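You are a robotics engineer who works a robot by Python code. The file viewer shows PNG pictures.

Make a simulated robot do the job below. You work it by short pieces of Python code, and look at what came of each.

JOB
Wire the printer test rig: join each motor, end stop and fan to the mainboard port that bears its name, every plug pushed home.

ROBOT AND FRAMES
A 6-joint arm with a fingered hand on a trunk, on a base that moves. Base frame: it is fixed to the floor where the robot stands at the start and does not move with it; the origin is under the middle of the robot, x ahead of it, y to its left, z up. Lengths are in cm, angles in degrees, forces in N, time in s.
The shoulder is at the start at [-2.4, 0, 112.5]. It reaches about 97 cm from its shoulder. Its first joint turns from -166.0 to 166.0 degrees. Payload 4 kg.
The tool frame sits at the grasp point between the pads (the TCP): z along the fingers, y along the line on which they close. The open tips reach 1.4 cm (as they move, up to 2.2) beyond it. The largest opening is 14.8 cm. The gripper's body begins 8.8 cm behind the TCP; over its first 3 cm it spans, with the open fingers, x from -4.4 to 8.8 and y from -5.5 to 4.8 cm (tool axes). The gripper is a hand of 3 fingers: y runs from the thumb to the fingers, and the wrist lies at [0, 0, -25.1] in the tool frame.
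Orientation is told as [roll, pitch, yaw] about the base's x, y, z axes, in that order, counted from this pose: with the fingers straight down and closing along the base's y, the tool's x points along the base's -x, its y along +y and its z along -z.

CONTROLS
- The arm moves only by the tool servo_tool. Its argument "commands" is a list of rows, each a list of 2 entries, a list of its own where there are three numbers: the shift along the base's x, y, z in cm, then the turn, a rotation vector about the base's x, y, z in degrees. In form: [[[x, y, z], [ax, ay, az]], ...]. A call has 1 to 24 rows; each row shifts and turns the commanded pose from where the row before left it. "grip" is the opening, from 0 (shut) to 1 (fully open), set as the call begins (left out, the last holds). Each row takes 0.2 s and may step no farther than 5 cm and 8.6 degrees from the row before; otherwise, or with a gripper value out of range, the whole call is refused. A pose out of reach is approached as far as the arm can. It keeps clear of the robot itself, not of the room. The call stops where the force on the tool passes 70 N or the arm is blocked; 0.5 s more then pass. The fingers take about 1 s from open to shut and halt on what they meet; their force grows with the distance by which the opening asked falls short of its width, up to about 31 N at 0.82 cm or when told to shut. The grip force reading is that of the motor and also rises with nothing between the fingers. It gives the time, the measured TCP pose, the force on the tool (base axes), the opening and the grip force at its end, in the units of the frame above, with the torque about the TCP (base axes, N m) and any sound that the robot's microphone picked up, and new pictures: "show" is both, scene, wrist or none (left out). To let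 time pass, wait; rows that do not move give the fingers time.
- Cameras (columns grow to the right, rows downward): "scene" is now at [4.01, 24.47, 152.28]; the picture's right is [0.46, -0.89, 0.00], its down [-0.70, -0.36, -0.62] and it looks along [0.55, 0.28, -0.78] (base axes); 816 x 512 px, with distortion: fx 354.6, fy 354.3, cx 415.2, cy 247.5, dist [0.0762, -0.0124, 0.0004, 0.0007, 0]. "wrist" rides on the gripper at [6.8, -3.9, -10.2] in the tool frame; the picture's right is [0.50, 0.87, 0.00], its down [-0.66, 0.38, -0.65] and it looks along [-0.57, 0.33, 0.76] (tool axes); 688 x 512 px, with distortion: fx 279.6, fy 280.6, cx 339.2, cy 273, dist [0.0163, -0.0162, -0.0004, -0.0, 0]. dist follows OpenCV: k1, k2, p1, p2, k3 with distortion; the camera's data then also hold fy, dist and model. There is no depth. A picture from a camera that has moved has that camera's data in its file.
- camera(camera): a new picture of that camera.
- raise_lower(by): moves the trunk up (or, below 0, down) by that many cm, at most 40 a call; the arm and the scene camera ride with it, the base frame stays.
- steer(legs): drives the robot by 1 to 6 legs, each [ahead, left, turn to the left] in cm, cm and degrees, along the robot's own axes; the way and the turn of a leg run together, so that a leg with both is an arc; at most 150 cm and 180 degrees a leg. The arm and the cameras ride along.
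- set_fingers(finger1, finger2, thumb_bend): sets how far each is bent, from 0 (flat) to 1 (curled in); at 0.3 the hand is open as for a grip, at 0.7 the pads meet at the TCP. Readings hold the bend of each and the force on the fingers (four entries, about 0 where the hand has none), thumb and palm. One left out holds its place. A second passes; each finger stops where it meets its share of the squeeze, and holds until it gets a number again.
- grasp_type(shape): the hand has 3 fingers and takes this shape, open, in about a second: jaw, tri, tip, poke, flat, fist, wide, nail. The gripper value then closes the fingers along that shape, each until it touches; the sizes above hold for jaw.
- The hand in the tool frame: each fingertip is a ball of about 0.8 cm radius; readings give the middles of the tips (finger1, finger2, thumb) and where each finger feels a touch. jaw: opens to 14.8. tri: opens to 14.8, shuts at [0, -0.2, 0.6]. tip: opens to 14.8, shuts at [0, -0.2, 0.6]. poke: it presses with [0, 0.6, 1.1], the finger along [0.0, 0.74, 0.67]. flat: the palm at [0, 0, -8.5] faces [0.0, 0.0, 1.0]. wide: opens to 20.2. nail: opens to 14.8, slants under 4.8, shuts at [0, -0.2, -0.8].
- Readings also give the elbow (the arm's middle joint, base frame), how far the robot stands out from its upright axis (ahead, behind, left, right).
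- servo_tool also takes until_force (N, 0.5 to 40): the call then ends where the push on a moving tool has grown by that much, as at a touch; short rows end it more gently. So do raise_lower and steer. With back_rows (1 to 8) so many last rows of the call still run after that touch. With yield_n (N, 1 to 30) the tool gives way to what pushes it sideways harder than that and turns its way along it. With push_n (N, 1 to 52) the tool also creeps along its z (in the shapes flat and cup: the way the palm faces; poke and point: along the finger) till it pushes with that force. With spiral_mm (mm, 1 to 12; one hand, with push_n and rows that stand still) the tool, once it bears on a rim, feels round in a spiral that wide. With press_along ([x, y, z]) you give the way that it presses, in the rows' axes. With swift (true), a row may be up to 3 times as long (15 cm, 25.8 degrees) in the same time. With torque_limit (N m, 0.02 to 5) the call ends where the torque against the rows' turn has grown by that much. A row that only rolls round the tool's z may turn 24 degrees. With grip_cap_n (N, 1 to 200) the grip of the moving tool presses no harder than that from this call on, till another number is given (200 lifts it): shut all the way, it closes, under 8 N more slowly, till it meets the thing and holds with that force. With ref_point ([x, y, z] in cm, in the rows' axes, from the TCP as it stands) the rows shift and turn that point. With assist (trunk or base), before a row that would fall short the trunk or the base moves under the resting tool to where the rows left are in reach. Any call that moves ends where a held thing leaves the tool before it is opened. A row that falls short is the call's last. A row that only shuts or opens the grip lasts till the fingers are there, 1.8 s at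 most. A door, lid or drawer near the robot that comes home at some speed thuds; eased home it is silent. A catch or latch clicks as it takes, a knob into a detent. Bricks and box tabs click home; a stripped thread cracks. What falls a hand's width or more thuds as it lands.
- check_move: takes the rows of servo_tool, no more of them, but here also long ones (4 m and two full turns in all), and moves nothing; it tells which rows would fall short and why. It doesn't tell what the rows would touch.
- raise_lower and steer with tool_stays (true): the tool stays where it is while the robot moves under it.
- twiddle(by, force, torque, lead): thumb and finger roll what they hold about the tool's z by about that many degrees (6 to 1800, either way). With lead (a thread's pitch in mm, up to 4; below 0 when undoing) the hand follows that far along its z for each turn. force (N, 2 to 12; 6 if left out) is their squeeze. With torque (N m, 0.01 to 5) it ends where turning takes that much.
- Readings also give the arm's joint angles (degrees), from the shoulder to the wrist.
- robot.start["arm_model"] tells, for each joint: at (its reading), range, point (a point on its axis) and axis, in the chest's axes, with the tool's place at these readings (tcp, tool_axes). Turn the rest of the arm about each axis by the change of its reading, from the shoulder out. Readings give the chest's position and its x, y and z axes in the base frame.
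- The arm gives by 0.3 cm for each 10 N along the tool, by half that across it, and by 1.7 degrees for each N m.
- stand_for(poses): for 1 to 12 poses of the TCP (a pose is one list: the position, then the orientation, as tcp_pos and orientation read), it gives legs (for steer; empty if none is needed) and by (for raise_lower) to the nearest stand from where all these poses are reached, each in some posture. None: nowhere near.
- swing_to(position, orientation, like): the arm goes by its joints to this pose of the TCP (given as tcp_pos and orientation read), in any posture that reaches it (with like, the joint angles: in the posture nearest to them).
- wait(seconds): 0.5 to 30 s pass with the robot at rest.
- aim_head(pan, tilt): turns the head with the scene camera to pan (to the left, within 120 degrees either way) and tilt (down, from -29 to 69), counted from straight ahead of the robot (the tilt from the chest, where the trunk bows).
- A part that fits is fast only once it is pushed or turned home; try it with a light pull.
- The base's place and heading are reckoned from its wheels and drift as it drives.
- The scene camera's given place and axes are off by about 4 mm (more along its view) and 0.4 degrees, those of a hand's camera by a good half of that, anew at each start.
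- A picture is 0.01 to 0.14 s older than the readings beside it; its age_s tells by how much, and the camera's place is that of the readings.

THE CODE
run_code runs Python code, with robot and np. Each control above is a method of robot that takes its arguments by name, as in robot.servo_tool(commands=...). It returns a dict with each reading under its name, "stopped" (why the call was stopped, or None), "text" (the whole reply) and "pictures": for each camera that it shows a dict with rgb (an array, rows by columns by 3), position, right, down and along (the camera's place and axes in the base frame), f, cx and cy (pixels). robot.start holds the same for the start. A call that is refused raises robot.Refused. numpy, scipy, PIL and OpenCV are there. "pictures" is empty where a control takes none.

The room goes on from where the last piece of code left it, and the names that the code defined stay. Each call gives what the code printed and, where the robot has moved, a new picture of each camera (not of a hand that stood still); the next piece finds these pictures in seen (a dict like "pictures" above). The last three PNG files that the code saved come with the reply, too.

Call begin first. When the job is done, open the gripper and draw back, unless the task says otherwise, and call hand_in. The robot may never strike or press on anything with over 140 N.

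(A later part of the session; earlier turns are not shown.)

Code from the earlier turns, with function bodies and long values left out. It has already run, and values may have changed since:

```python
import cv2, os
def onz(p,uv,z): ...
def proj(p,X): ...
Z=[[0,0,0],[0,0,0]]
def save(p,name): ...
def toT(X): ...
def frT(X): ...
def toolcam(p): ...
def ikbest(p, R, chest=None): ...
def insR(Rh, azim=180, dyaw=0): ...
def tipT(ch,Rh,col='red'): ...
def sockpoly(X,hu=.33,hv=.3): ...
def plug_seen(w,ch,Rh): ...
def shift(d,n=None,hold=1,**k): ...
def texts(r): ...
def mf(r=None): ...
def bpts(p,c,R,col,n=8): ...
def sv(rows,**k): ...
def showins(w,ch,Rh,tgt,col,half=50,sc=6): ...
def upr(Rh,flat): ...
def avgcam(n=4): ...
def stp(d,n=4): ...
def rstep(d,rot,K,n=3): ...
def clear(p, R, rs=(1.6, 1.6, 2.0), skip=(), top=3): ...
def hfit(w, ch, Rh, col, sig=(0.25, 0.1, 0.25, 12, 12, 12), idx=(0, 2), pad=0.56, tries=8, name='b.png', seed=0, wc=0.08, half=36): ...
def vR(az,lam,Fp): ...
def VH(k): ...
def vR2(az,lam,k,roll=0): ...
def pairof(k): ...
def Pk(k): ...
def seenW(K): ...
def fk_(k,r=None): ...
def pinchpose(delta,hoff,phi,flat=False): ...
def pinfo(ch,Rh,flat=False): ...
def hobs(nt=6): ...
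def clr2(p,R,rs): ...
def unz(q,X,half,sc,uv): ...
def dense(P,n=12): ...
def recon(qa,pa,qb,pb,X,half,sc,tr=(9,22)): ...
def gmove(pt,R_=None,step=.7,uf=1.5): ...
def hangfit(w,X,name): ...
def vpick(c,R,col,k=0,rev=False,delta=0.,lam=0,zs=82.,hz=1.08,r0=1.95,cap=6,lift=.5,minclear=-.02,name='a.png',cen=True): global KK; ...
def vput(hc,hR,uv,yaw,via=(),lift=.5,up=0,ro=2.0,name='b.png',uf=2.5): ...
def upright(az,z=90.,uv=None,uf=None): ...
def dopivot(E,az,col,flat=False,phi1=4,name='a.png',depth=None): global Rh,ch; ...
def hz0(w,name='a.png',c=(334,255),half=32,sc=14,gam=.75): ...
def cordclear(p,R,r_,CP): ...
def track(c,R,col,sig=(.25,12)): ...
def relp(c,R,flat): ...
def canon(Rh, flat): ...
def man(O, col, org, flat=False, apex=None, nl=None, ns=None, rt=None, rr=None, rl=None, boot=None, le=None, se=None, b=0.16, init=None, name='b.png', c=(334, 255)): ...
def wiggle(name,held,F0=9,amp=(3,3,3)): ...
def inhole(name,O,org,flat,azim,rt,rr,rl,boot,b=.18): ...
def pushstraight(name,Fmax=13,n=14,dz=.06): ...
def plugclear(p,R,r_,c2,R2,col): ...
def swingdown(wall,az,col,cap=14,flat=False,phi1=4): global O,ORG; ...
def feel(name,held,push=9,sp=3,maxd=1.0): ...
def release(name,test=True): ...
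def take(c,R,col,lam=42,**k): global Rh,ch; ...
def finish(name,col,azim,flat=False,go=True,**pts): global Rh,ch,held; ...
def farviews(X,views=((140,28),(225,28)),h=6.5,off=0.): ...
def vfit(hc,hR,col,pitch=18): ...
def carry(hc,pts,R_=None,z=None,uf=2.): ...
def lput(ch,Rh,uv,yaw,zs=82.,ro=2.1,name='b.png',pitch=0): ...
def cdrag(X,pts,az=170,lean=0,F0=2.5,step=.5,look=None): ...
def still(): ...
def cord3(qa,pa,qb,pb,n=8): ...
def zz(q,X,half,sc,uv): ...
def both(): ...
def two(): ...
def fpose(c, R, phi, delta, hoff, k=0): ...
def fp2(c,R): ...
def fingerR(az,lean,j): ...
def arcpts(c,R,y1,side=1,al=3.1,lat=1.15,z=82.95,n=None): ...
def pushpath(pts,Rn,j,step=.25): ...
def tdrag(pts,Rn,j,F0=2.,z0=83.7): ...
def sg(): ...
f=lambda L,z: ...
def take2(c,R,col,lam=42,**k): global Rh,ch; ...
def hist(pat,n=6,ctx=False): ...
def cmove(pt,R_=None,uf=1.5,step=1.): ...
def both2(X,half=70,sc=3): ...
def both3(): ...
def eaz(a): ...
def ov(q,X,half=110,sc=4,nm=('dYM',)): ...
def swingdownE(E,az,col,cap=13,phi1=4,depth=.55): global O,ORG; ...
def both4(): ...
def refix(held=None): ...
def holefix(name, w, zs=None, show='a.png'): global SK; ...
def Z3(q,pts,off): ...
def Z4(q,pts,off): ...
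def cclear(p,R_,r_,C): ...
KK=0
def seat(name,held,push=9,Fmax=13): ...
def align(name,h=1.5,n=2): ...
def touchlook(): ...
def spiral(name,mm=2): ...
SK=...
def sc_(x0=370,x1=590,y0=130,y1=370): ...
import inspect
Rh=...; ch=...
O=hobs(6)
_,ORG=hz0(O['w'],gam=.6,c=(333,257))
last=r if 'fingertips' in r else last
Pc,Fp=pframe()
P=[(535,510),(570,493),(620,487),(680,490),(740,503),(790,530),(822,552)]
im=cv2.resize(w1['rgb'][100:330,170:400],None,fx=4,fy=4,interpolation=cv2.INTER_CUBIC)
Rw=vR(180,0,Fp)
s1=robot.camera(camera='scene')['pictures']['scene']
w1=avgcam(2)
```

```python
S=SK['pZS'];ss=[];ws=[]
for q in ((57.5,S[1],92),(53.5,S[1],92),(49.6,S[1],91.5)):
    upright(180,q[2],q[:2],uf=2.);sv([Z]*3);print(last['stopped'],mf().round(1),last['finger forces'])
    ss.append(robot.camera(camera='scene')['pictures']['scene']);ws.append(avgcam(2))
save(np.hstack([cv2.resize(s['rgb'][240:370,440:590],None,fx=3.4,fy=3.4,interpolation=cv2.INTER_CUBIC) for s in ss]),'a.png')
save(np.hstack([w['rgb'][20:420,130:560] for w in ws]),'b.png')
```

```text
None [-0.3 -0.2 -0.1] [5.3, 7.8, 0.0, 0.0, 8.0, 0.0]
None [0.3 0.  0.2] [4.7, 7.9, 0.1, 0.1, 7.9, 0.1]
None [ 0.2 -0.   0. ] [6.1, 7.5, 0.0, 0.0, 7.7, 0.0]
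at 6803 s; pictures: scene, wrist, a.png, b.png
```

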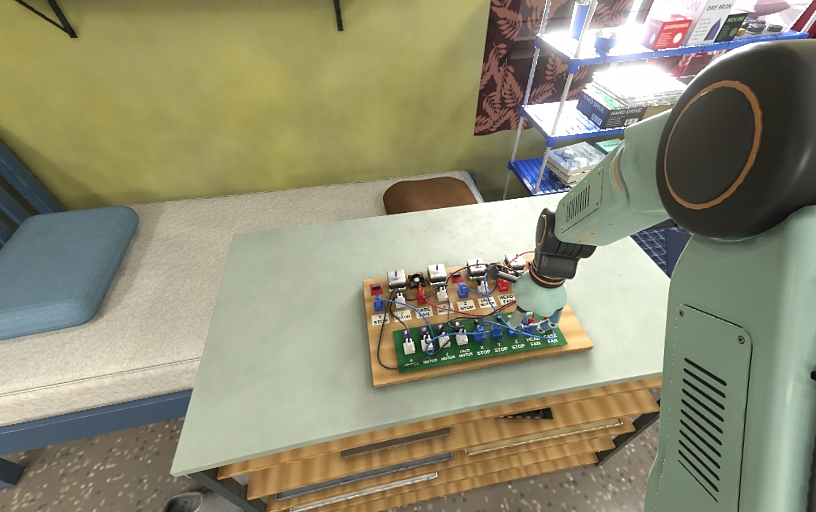

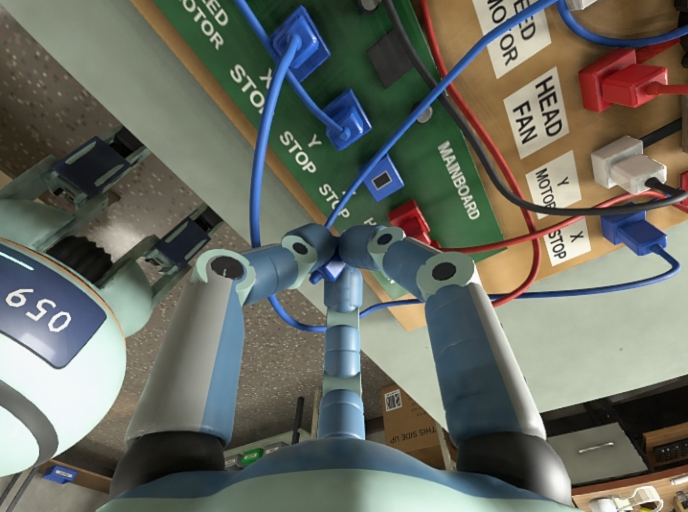

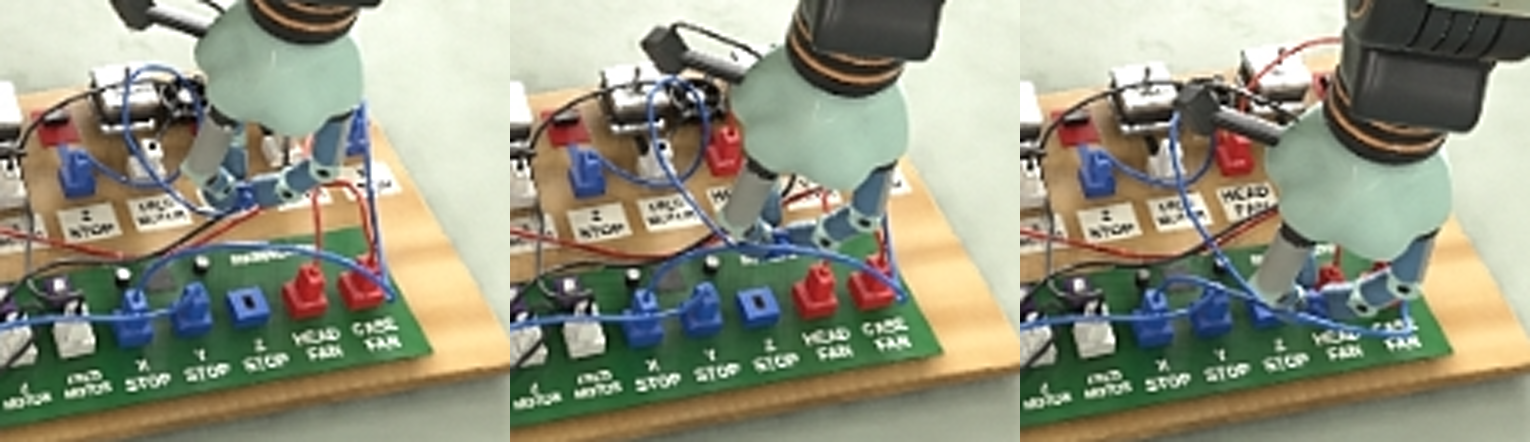

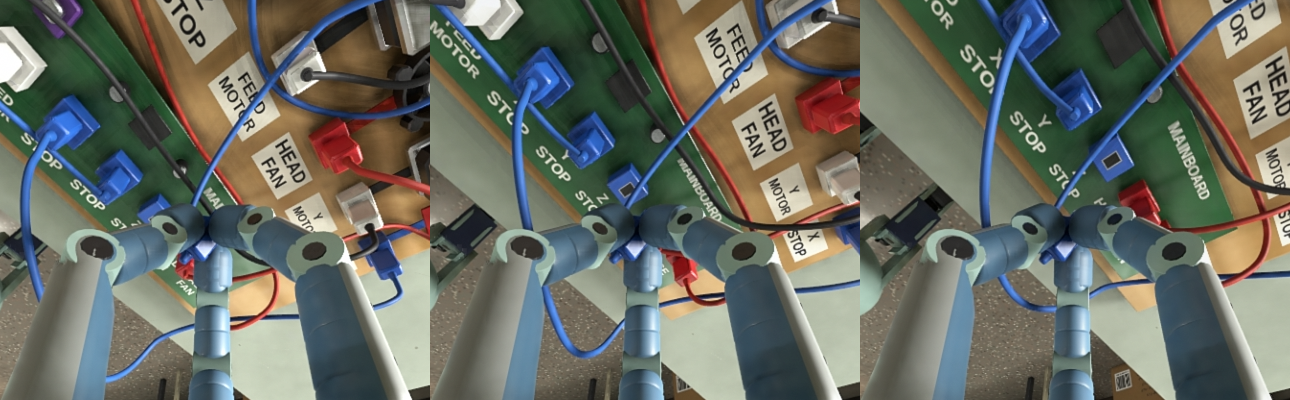

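```python
holefix('pZS',ws[-1]);w=ws[-1]
ch,Rh=hfit(w,ch,Rh,'blue',sig=(.1,.1,.1,5,5,5),idx=pairof(KK),pad=.6);print(np.round(pinfo(ch,Rh),2))
swingdown('pZS',180,'blue',cap=12)
```

```text
hole pZS [53.12 13.27 85.67] score 0.95 moved [-0.02  0.02  0.  ]
-12.4 {'c': [-0.46, 0.16, 1.14], 'phi': 49.6, 'yaw': -2.2, 'roll': 1.0}
-12.0 {'c': [-0.44, 0.13, 1.1], 'phi': 49.7, 'yaw': -2.5, 'roll': 0.6}
-11.9 {'c': [-0.45, 0.13, 1.09], 'phi': 49.2, 'yaw': -1.6, 'roll': 0.7}
pinch in plug [[-0.43, -1.2, 0.36], [-0.43, 1.26, 0.24]]
[ 0.43  0.3  49.67]
delta,hoff,phi 0.43 0.3 50
wall at 1.57 nominal 1.81 height 1.07 1.01
[(3.1, -0.3, 8.1, 5.6), (-0.1, 0.7, 3.6, 0.9), (-0.2, -0.1, 3.7, 0.8), (0.4, -0.1, 3.7, 0.7), (0.5, 0.0, 4.0, 0.6), (1.1, 0.0, 3.9, 0.4), (1.1, -0.3, 3.8, 0.4)]
tips [[0.34, 0.05, 0.26], [-0.38, 1.05, 0.47], [-0.45, -0.77, 0.39]] touch [[-0.27, -0.02, 0.38], [-0.39, 0.65, 0.72], [-0.42, -0.63, 0.68]] ff [0.4, 3.9, 3.6] gf 5.0 F [1.  0.8 0.3]
3.9 {'c': [-0.8, 0.15, 0.89], 'phi': 3.5, 'yaw': -5.4, 'roll': -4.7}
4.2 {'c': [-0.78, 0.13, 0.79], 'phi': 2.8, 'yaw': -3.4, 'roll': -2.3}
5.7 {'c': [-0.84, 0.14, 0.79], 'phi': -2.2, 'yaw': -2.5, 'roll': 0.8}
pinch in plug [[-0.48, -0.9, 0.37], [-0.39, 0.92, 0.46]]
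tips [[0.25, 0.07, 0.18], [-0.24, 0.99, 0.6], [-0.42, -0.71, 0.53]] touch [[-0.34, 0.01, 0.57], [-0.44, 0.69, 0.92], [-0.41, -0.54, 0.78]] ff [3.3, 6.8, 7.1] gf 8.5 F [ 0.   0.2 -0.1]
[[-0.23, 0.01, 0.47], [-0.43, 0.69, 0.88], [-0.39, -0.47, 0.71]] [[0.25, 0.07, 0.18], [-0.24, 0.99, 0.6], [-0.42, -0.71, 0.53]] [3.3 6.9 7.1]
at 6827 s; pictures: scene, wrist, c.png, b.png, a.png
```

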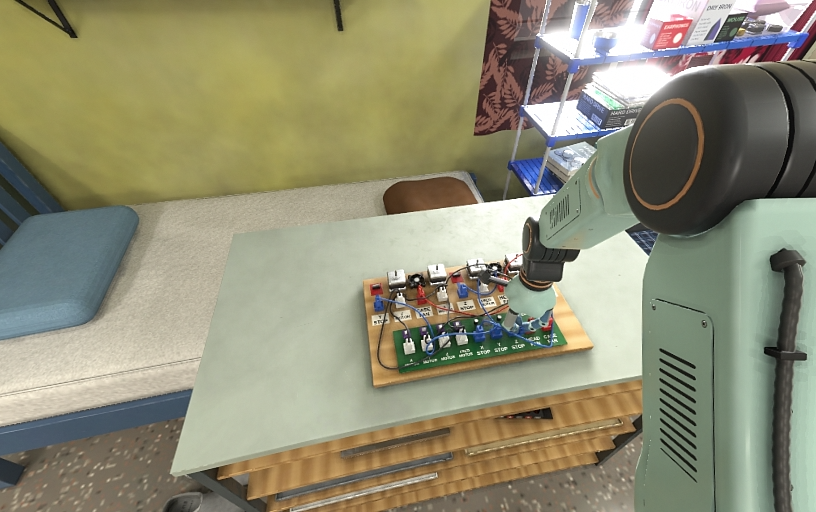

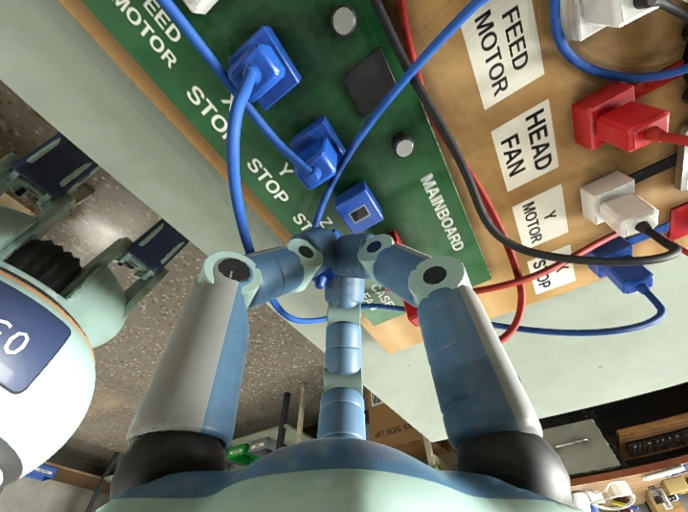

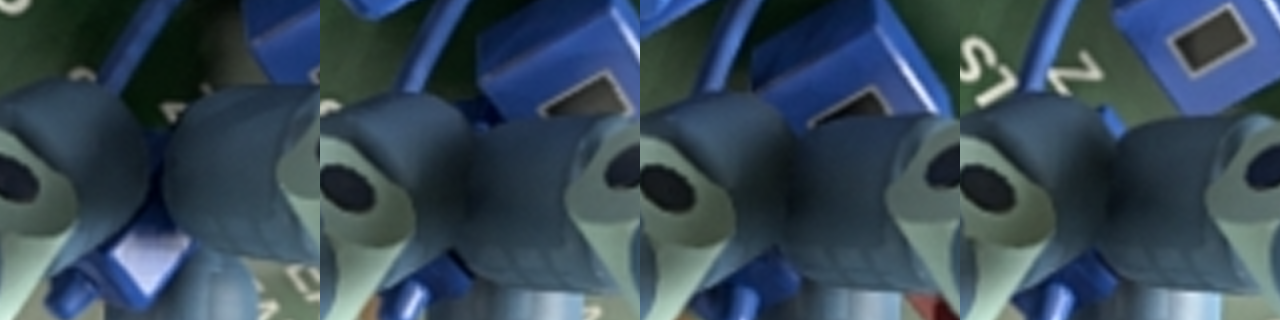

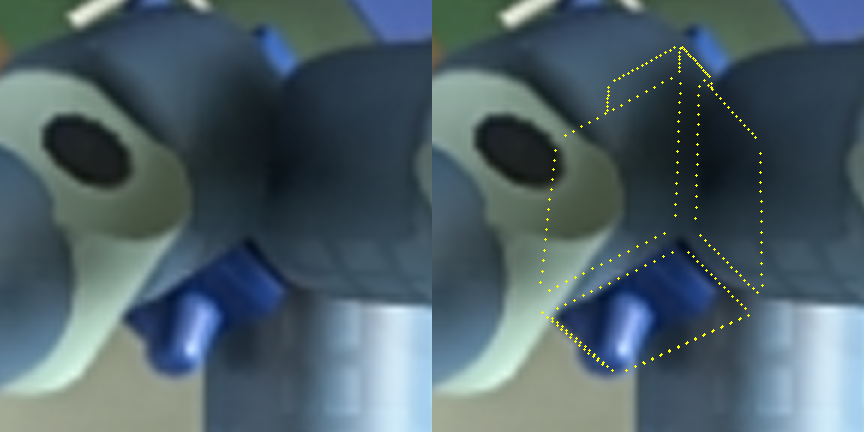

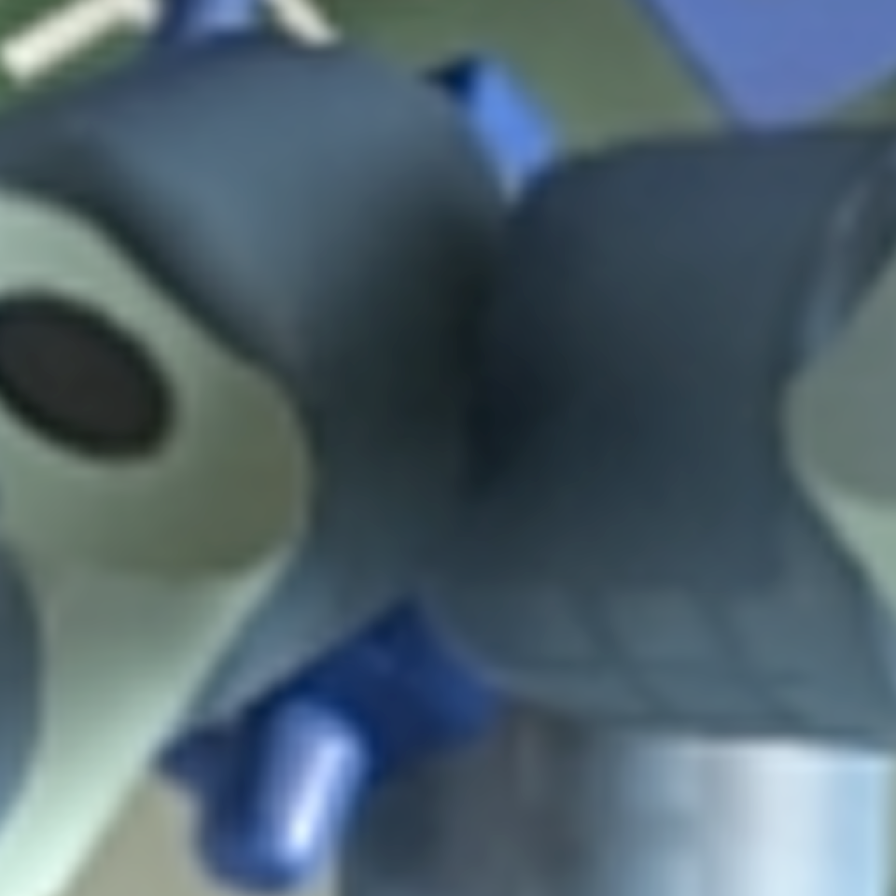

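```python
c2,R2=man(O,'blue',ORG,False,c=(333,257),name='c.png',apex=(474,56),ns=(555,148),rt=(408,612),rr=(495,712),rl=(172,765),boot=(318,748),le=(420,755),init=pinchpose(.45,.6,5))
print(np.round(pinfo(c2,R2),2),((O['TP']-c2)@R2).round(2))
hz0(O['w'],'b.png',gam=.5,c=(330,275),half=20,sc=22)
```

```text
38.9 {'c': [-0.83, 0.2, 1.17], 'phi': 12.2, 'yaw': -8.0, 'roll': -10.9} tip [-0.44 -0.06  2.97] T [[-0.53, 0.12, 0.78], [-0.27, -0.53, 0.36], [-0.27, 0.6, 0.66]] sd [0.03 0.02 0.04 1.01 0.86 2.06] [-1.6, 0.4, -3.4, -0.9, 4.2, 1.2, -4.1, -3.3, 0.6, -1.9, 0.8, 2.7, -1.6, -0.1, -0.6, 0.1, 0.1, 0.3, -0.0, 0.8, -0.5]
[ 0.48  0.63 12.94] [[-0.72 -0.01  1.28]
 [-0.54 -0.85  0.55]
 [-0.41  0.85  0.71]]
at 6827 s; pictures: c.png, b.png
```

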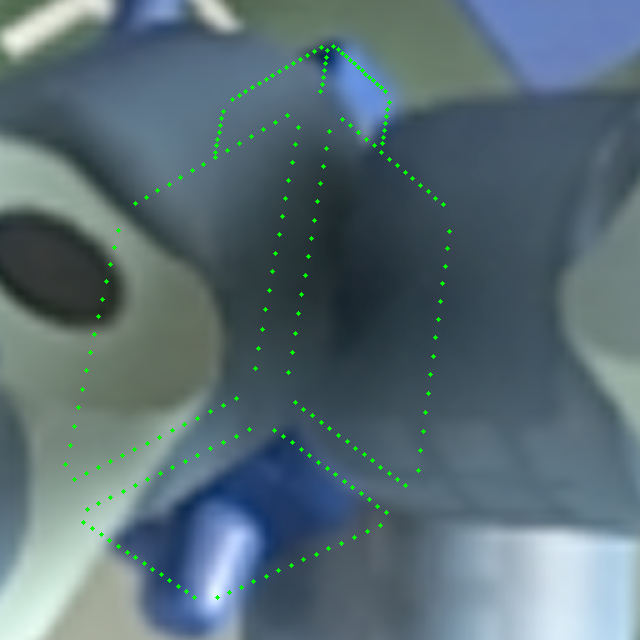

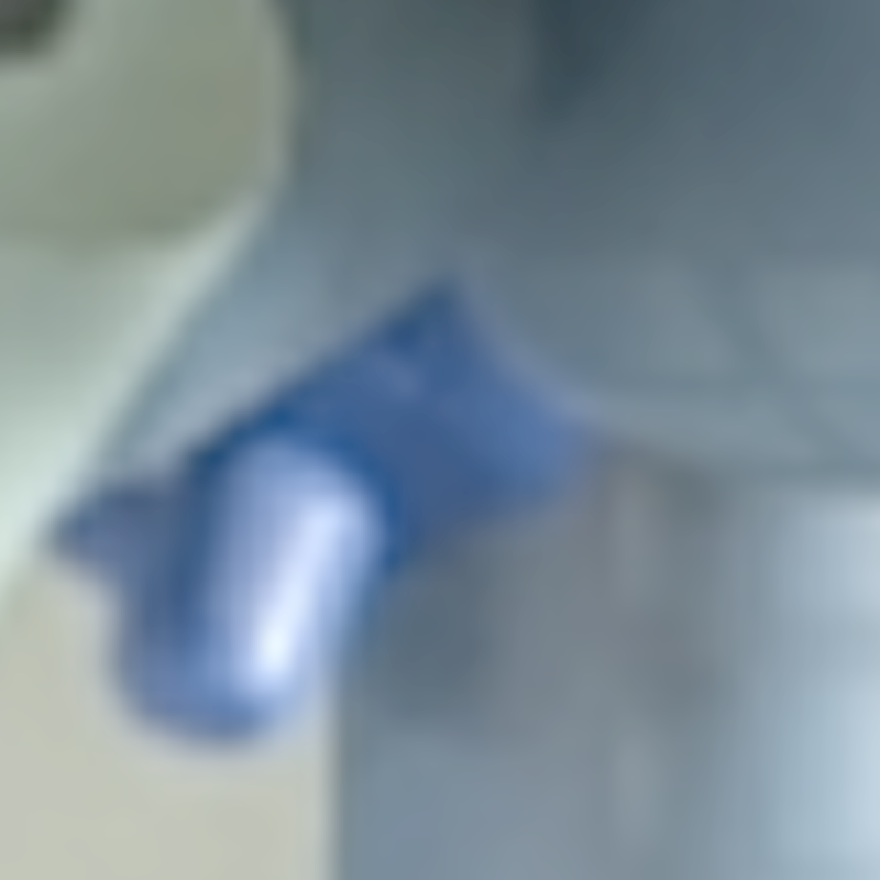

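```python
c2,R2=man(O,'blue',ORG,False,c=(333,257),name=None,apex=(474,56),ns=(555,148),boot=(310,735),se=(190,783),init=pinchpose(.45,.6,5))
print(np.round(pinfo(c2,R2),2),((O['TP']-c2)@R2).round(2))
c3,R3=man(O,'blue',ORG,False,c=(333,257),name=None,apex=(474,56),ns=(555,148),boot=(310,735),se=(190,783),rt=(383,659),init=pinchpose(.45,.6,5))
def ov2(c_,R_):
    tc=toolcam(O['w']);tc['rgb']=O['w']['rgb'];im,(x0,y0,sc)=hz0(O['w'],None,c=(330,260),half=36,sc=10,gam=.6);P,N,W=bpts(tc,c_,R_,'blue',14)
    for q,w_ in zip(P,W):
        if w_>.1: cv2.circle(im,tuple(np.round((q-[x0-.5,y0-.5])*10-.5).astype(int).tolist()),1,(0,255,0),-1)
    for a in (-1.05,-1.55):
        q=proj(tc,c_+R_[:,0]*a)[0];cv2.circle(im,tuple(np.round((q-[x0-.5,y0-.5])*10-.5).astype(int).tolist()),3,(255,0,0),-1)
    return im
save(np.hstack([ov2(c2,R2),ov2(c3,R3)]),'c.png')
s=robot.camera(camera='scene')['pictures']['scene'];save(cv2.resize(s['rgb'][300:360,480:570],None,fx=11,fy=11,interpolation=cv2.INTER_CUBIC),'a.png')
```

```text
1.4 {'c': [-0.84, 0.13, 1.11], 'phi': 14.0, 'yaw': -8.2, 'roll': -4.8} tip [-0.4  -0.13  2.89] T [[-0.45, 0.12, 0.77], [-0.2, -0.57, 0.41], [-0.19, 0.59, 0.59]] sd [0.04 0.03 0.05 1.8  1.31 4.24] [-0.3, 0.2, -0.3, -0.5, 0.3, -0.3, -0.8, -0.3, -0.7, 0.1, -0.1, 0.1, 0.0, 0.9, 0.0]
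[ 0.4   0.64 14.68] [[-0.62  0.05  1.29]
 [-0.47 -0.86  0.64]
 [-0.33  0.85  0.63]]
4.1 {'c': [-0.84, 0.12, 1.06], 'phi': 15.0, 'yaw': -10.7, 'roll': -1.4} tip [-0.37 -0.23  2.81] T [[-0.38, 0.16, 0.75], [-0.17, -0.56, 0.42], [-0.11, 0.6, 0.54]] sd [0.03 0.03 0.04 1.18 1.04 3.1 ] [-0.2, -0.5, 0.0, -1.4, -0.2, 0.6, 0.5, -1.3, -1.0, 0.1, -1.1, 0.2, -0.1, -0.0, 0.2, 1.1, 0.3]
at 6827 s; pictures: c.png, a.png
```

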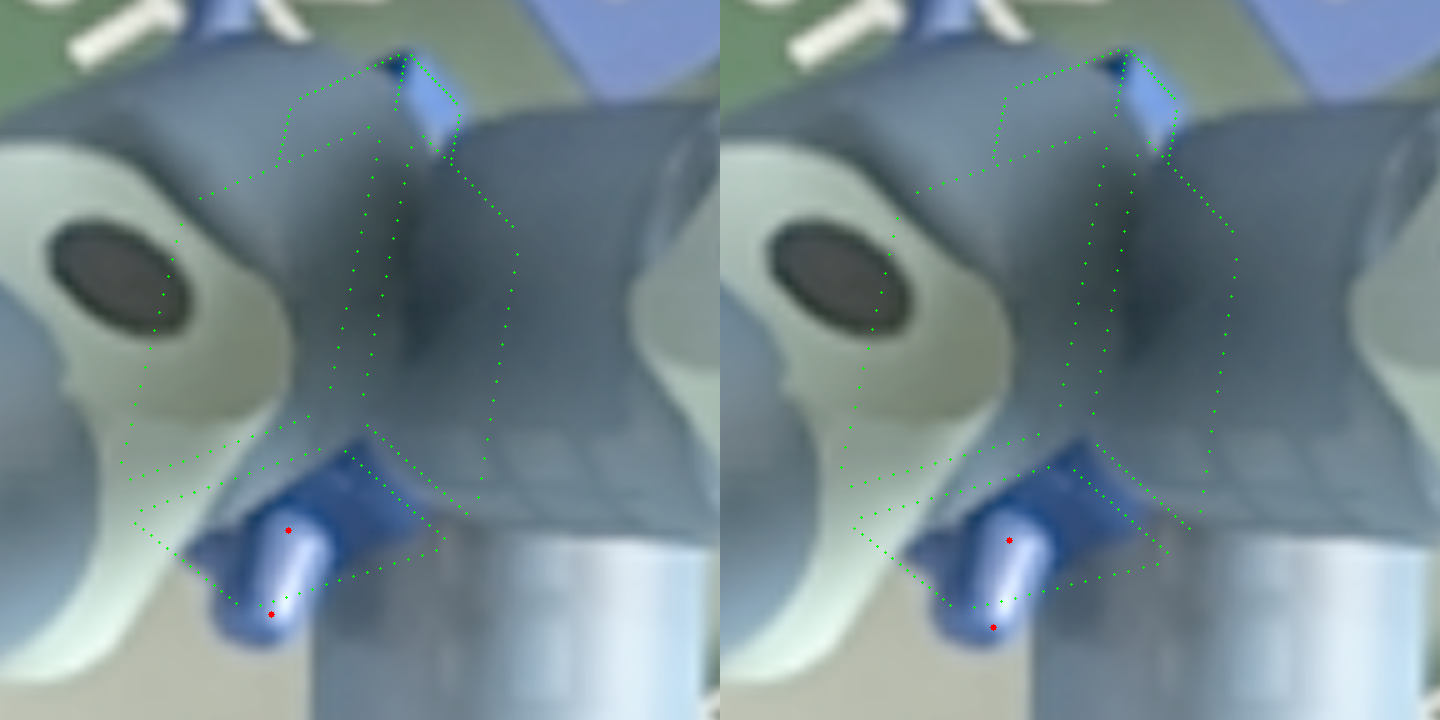

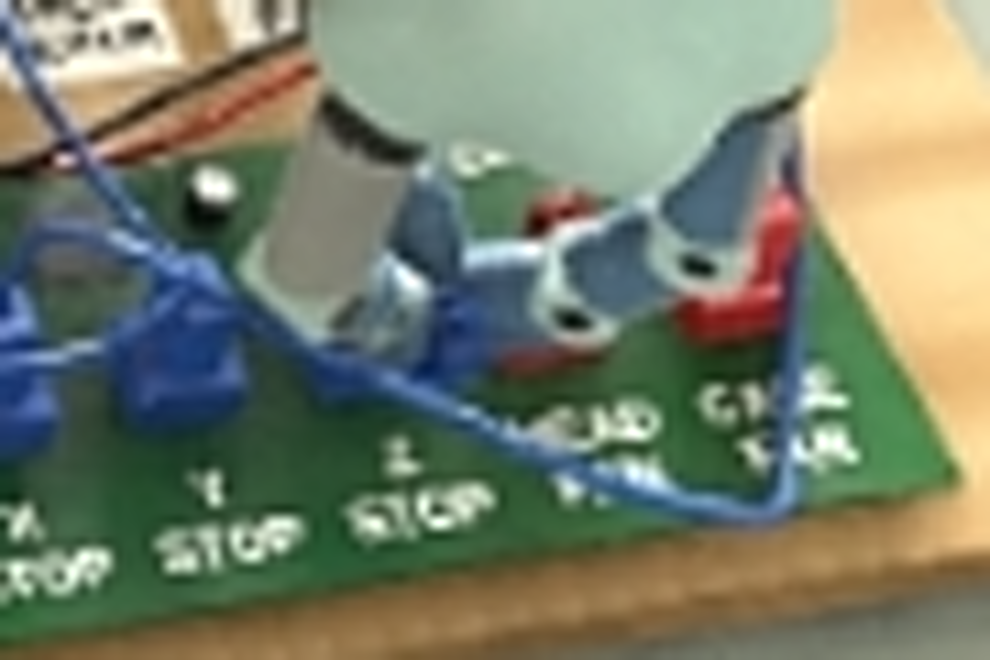

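```python
ch,Rh=c2,R2;held=(ch,Rh,'blue');K=tipT(ch,Rh,'blue');Ri=insR(upr(Rh,False),0);S=SK['pZS']
for h in (1.3,0,-.8):
    p_=frT(S+[0,0,h])-Ri@K;print(h,ikbest(p_,Ri),clear(p_,Ri,(1.05,1.05,1.05)))
print((toT(seenW(K))-S).round(2))
sv([Z]*2,grip_cap_n=8);fk_(0)
e=toT(seenW(K))-S
gmove(S+[e[0],0,1.6],Ri,step=.5);fk_(0)
gmove(S+[0,0,1.5],Ri,step=.4);fk_(0)
w=avgcam(3);save(showins(w,ch,Rh,S,'blue',60,6),'b.png');save(holefix('pZS',w),'a.png')
```

```text
1.3 (array([ 6., 36.,  0., 97., -9., 54., 66.]), True) [(1.42, 'pYSplug', 'th1'), (2.0, 'pHFplug', 'f20'), (2.37, 'pZS', 'f10')]
0 (array([ 6., 38.,  0., 97., -9., 53., 66.]), True) [(0.43, 'pYSplug', 'th2'), (1.17, 'pZS', 'th0'), (1.31, 'pHFplug', 'f22')]
-0.8 (array([  6.,  39.,   0.,  96., -10.,  52.,  67.]), True) [(-0.22, 'pYSplug', 'th3'), (0.37, 'pZS', 'th0'), (0.89, 'pHFplug', 'f23')]
[-1.67  0.15  0.9 ]
tips [[0.29, 0.05, 0.28], [-0.24, 0.99, 0.6], [-0.42, -0.69, 0.6]] touch [[-0.24, -0.01, 0.62], [-0.34, 0.67, 0.72], [-0.42, -0.49, 0.59]] ff [2.7, 5.7, 5.9] gf 6.0 F [0.  0.1 0.1]
[51.45 13.27 87.27] True [-0.1 -0.3 -0. ] []
tips [[0.36, -0.04, 0.28], [-0.24, 0.99, 0.6], [-0.43, -0.68, 0.44]] touch [[-0.28, 0.04, 0.5], [-0.31, 0.66, 0.69], [-0.37, -0.43, 0.56]] ff [2.2, 5.1, 5.3] gf 5.9 F [-0.1 -0.3 -0. ]
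[53.12 13.27 87.17] True [-0.2 -0.1  0.2] []
tips [[0.36, -0.04, 0.28], [-0.24, 0.99, 0.6], [-0.43, -0.68, 0.44]] touch [[-0.19, -0.06, 0.52], [-0.28, 0.73, 0.7], [-0.39, -0.48, 0.55]] ff [2.1, 5.0, 5.2] gf 5.5 F [-0.2 -0.1  0.2]
hole pZS [53.16 13.35 85.67] score 0.93 moved [0.04 0.08 0.  ]
at 6832 s; pictures: scene, wrist, b.png, a.png
```

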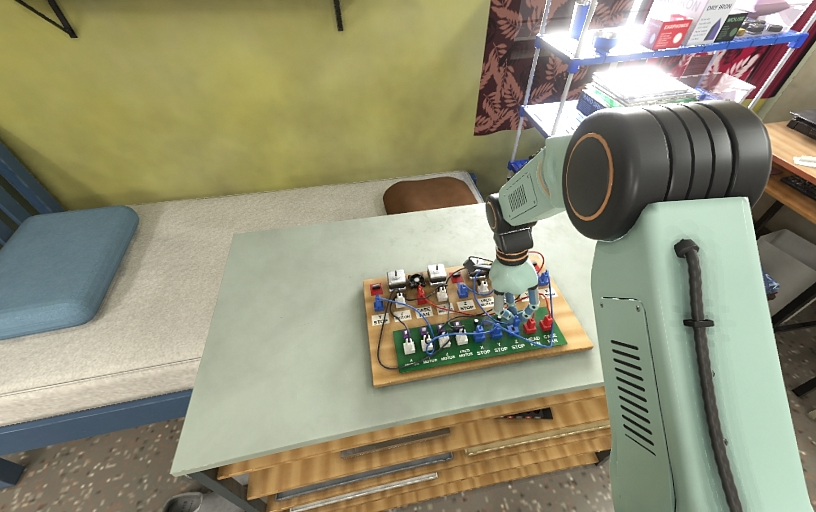

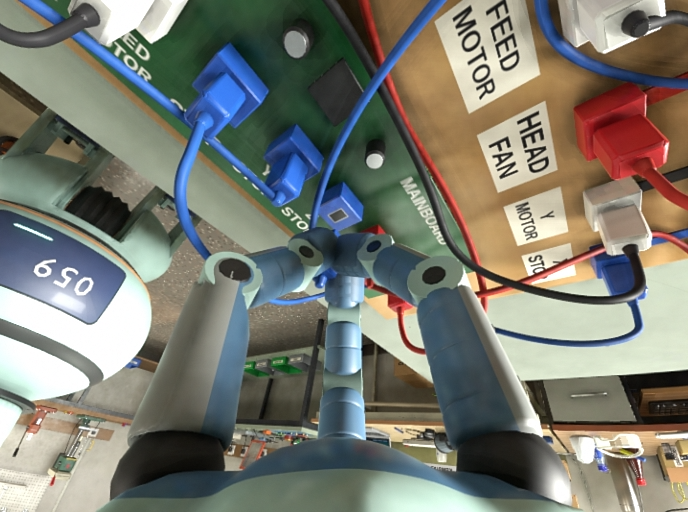

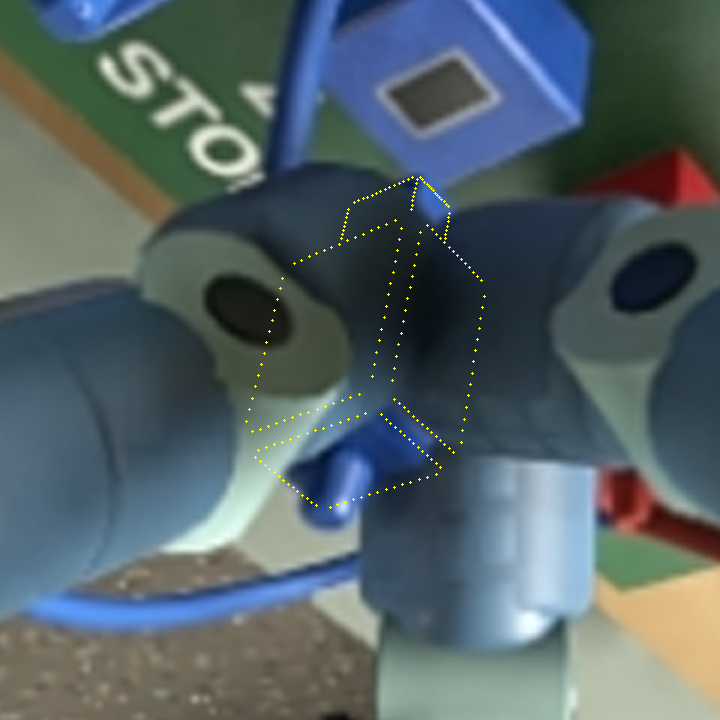

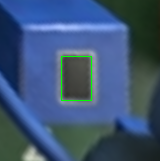

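```python
e=align('pZS',h=1.1,n=2);S=SK['pZS']
e=toT(seenW(K))-S;shift(frT([0,0,.4]-e),n=4,hold=3,until_force=1.5)
O=hobs(8);w=O['w'];print((toT(seenW(K))-S).round(2),mf().round(1),(O['TT']@VH(0)).round(2).tolist(),O['FF'])
_,ORG=hz0(w,'a.png',gam=.7,c=(333,257))
im,(x0,y0,sc)=hz0(w,None,c=(337,226),half=16,sc=24,gam=.8)
def dots(im,P,col):
    for q in P: cv2.circle(im,tuple(np.round((q-[x0-.5,y0-.5])*sc-.5).astype(int).tolist()),4,col,-1)
dots(im,proj(w,sockpoly(frT(S),.45,.295)),(255,0,0));cw,Rw_=plug_seen(w,ch,Rh);N4=np.array([cw+Rw_@[1.85,a*.25,b*.41] for a,b in((1,1),(1,-1),(-1,-1),(-1,1))]);dots(im,proj(w,N4),(0,255,0));save(im,'b.png')
```

```text
hole pZS [53.16 13.35 85.67] score 0.93 moved [0. 0. 0.]
[-0.14  0.05  1.47]
hole pZS [53.2  13.33 85.67] score 0.93 moved [ 0.04 -0.02  0.  ]
[-0.05 -0.06  1.16]
hole pZS [53.   13.19 85.67] score 0.93 moved [-0.2  -0.14  0.  ]
[0.13 0.01 1.18] [-0.4 -0.1 -0.3]
[0.09 0.15 0.3 ] [ 0.2 -0.2  0.2] [[-0.23, 0.02, 0.5], [-0.27, 0.72, 0.69], [-0.35, -0.48, 0.59]] [2.09 5.01 5.05]
at 6838 s; pictures: scene, wrist, a.png, b.png
```

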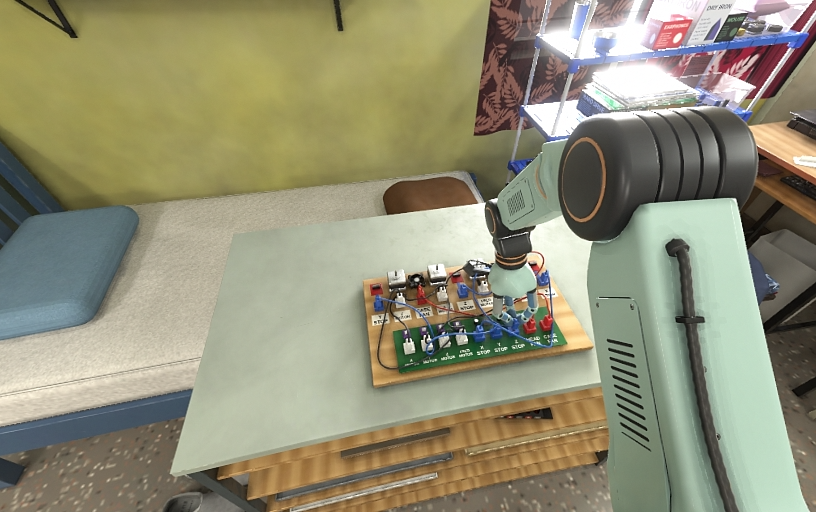

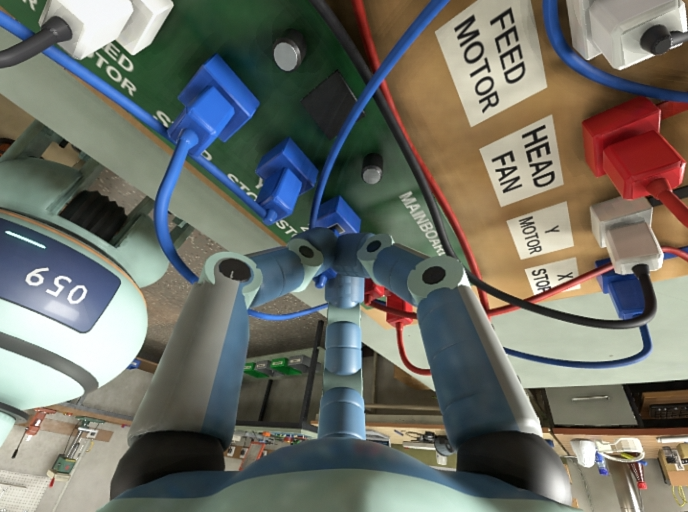

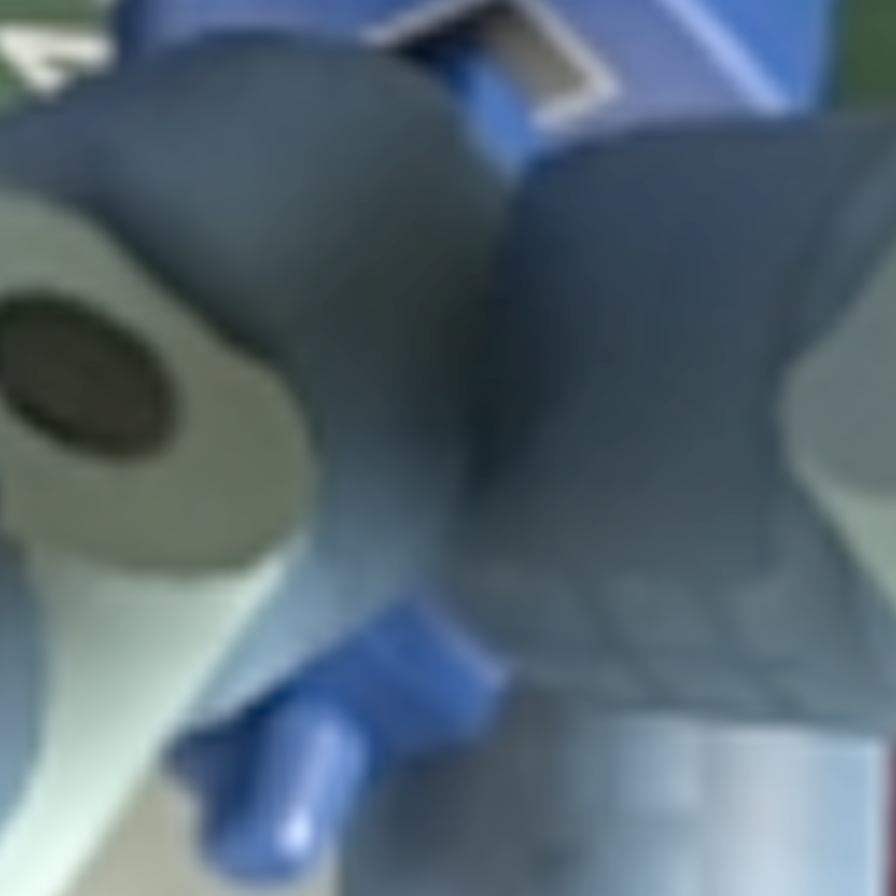

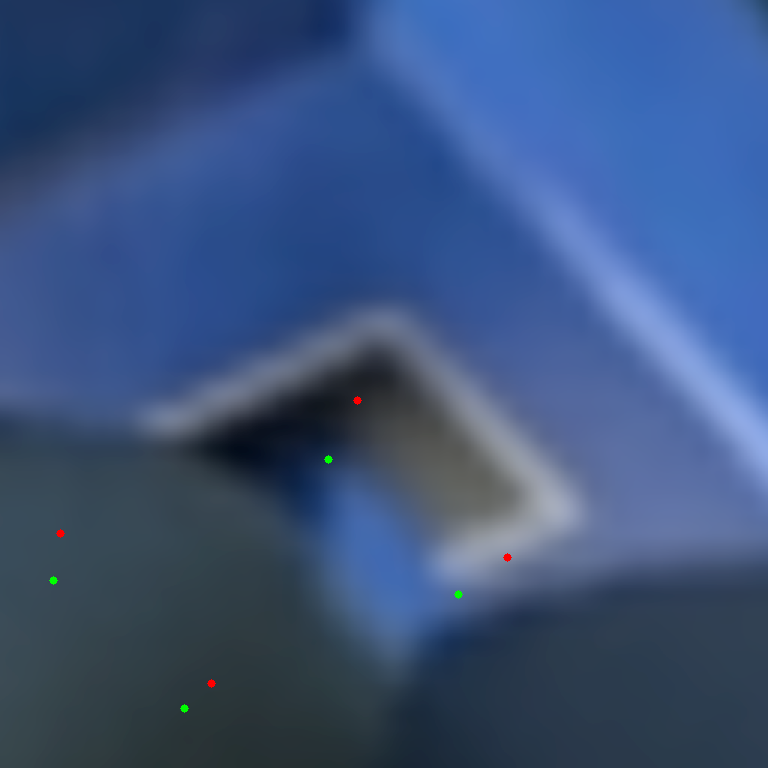

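```python
def corner(w=None):
    w=w or avgcam(3);return hz0(w,None,c=(337,226),half=14,sc=16,gam=.8)[0]
g=[];F0=mf()
for i in range(8):
    F=stp([0,0,-.06],4);print(F.round(1),(toT(seenW(K))-S).round(2),last['finger forces'],texts(last))
    if i%2==1 or F[2]>.9: g.append(corner())
    if F[2]>.9: break
save(np.hstack(g[-3:]),'a.png')
```

```text
[-0.3  0.1 -0. ] [0.08 0.08 0.27] [2.2, 5.1, 0.1, 0.2, 5.0, 0.0] []
[ 0.1 -0.1 -0.2] [0.08 0.08 0.27] [2.1, 5.0, 0.0, 0.0, 5.2, 0.1] []
[-0.1 -0.3  0.4] [0.08 0.12 0.11] [2.0, 5.2, 0.0, 0.1, 4.8, 0.0] []
[-0.  -0.7  0.7] [0.09 0.07 0.09] [2.2, 5.3, 0.1, 0.0, 5.1, 0.0] []
[0.3 0.1 1.8] [ 0.06  0.07 -0.06] [4.4, 7.4, 0.0, 0.0, 7.8, 0.0] []
at 6844 s; pictures: scene, wrist, a.png
```

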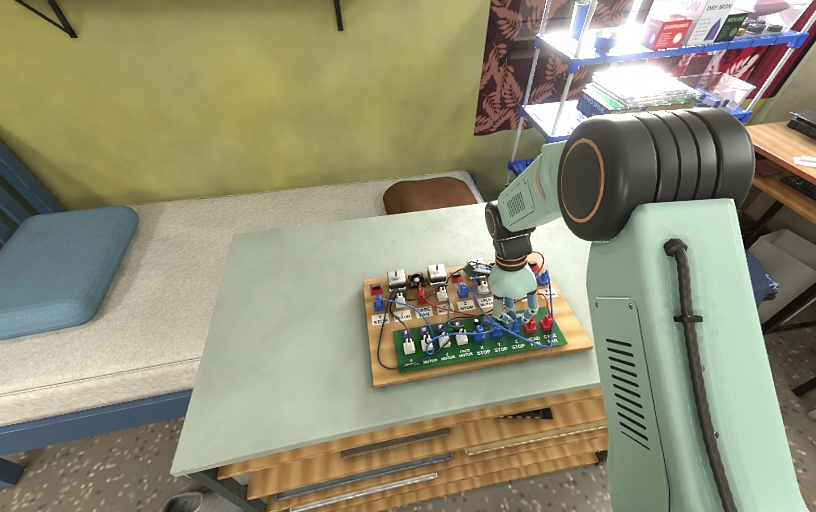

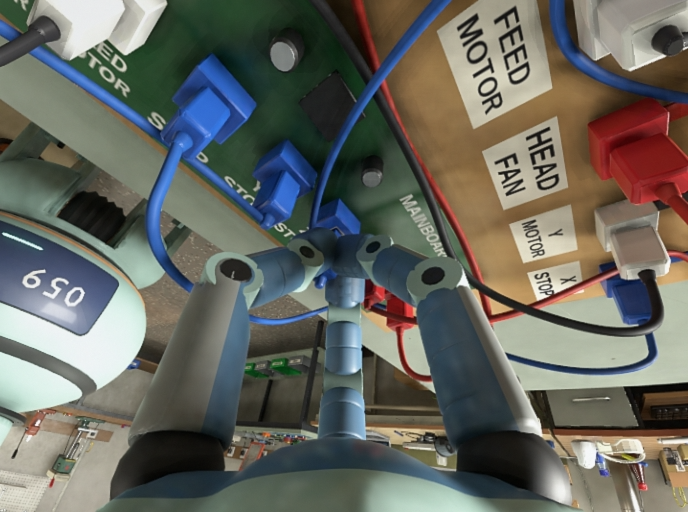

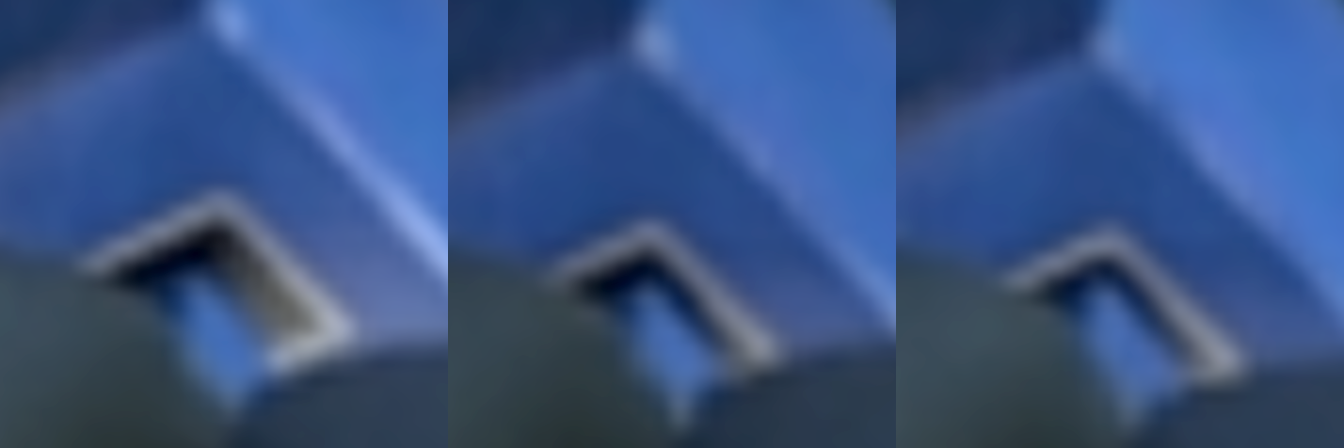

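```python
g=[]
def rep(F): print(F.round(1),(toT(seenW(K))-S).round(2),[last['finger forces'][j] for j in (0,1,4)],texts(last))
rep(rstep([0.03,0,.03],[0,0,3.],K,4));g.append(corner())
rep(stp([0.04,0,-.03],4));g.append(corner())
rep(stp([0,0,-.05],4));g.append(corner())
save(np.hstack(g[-3:]),'a.png');fk_(0)
```

```text
[-0.5  1.3  0. ] [ 0.01  0.02 -0.08] [4.5, 7.0, 8.3] []
[-0.4  1.   0. ] [ 0.01  0.02 -0.08] [4.4, 7.1, 8.2] []
[-1.   0.9 -0.2] [ 0.12  0.03 -0.13] [4.2, 7.0, 8.1] []
tips [[0.27, 0.02, 0.33], [-0.25, 1.05, 0.61], [-0.41, -0.67, 0.5]] touch [[-0.21, 0.01, 0.51], [-0.23, 0.7, 0.86], [-0.56, -0.49, 0.8]] ff [4.2, 7.0, 8.1] gf 8.0 F [-1.   0.9 -0.2]
at 6847 s; pictures: scene, wrist, a.png
```

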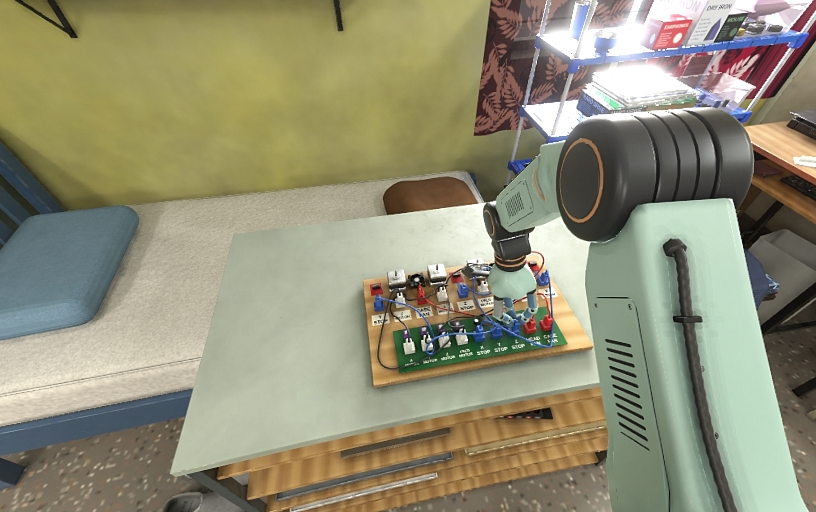

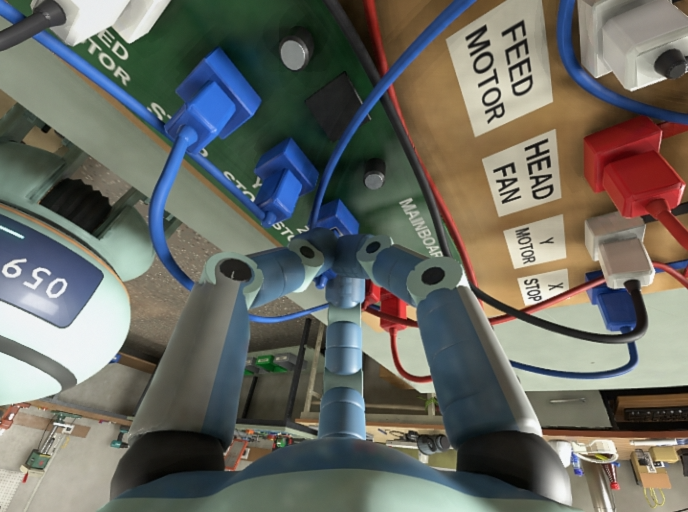

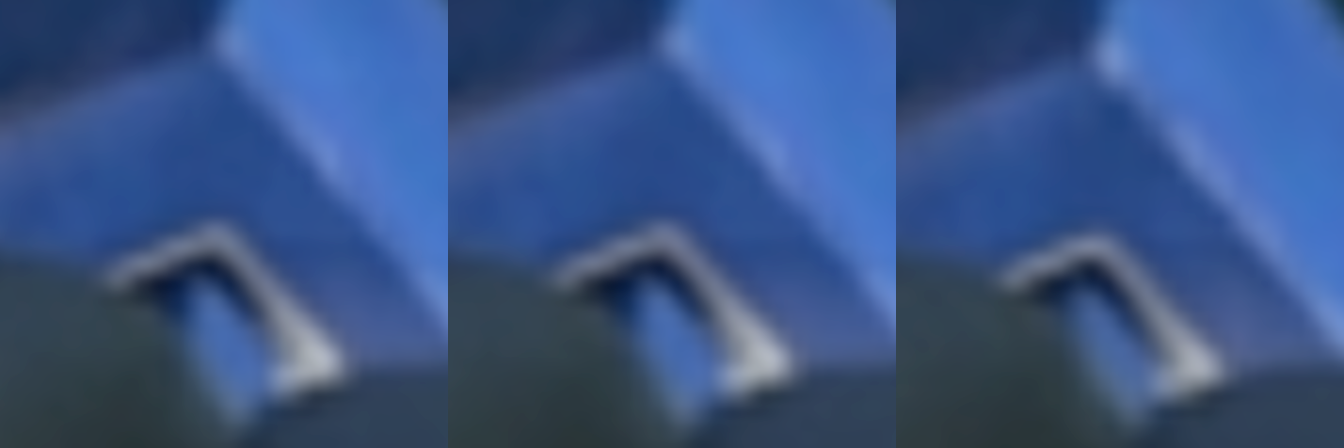

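```python
g=[];snap=False
for i in range(10):
    F=mf();d=np.clip(F[:2]*.03,-.05,.05);F=stp([d[0],d[1],-.07],3);rep(F)
    if any('snap' in t for t in texts(last)): snap=True
    if F[2]>3.5 or snap: break
fk_(0);w=avgcam(3);hz0(w,'a.png',gam=.7,c=(333,257));print(snap)
```

```text
[ 0.1 -1.   0.3] [-0.14  0.05 -0.01] [4.4, 7.8, 6.5] []
[ 0.  -0.9  2.7] [-0.13  0.03 -0.05] [4.8, 8.0, 7.5] []
[ 0.2 -1.   2.3] [ 0.03  0.07 -0.16] [4.9, 7.8, 7.5] []
[0.3 0.8 3. ] [ 0.03  0.04 -0.16] [5.1, 7.2, 8.6] []
[-0.3  0.3  4.3] [ 0.21 -0.03 -0.07] [5.1, 7.7, 8.7] []
tips [[0.27, 0.02, 0.33], [-0.25, 1.05, 0.61], [-0.41, -0.67, 0.5]] touch [[-0.14, -0.04, 0.44], [-0.21, 0.76, 0.83], [-0.47, -0.43, 0.76]] ff [5.1, 7.7, 8.7] gf 7.5 F [-0.3  0.3  4.3]
False
at 6852 s; pictures: scene, wrist, a.png
```

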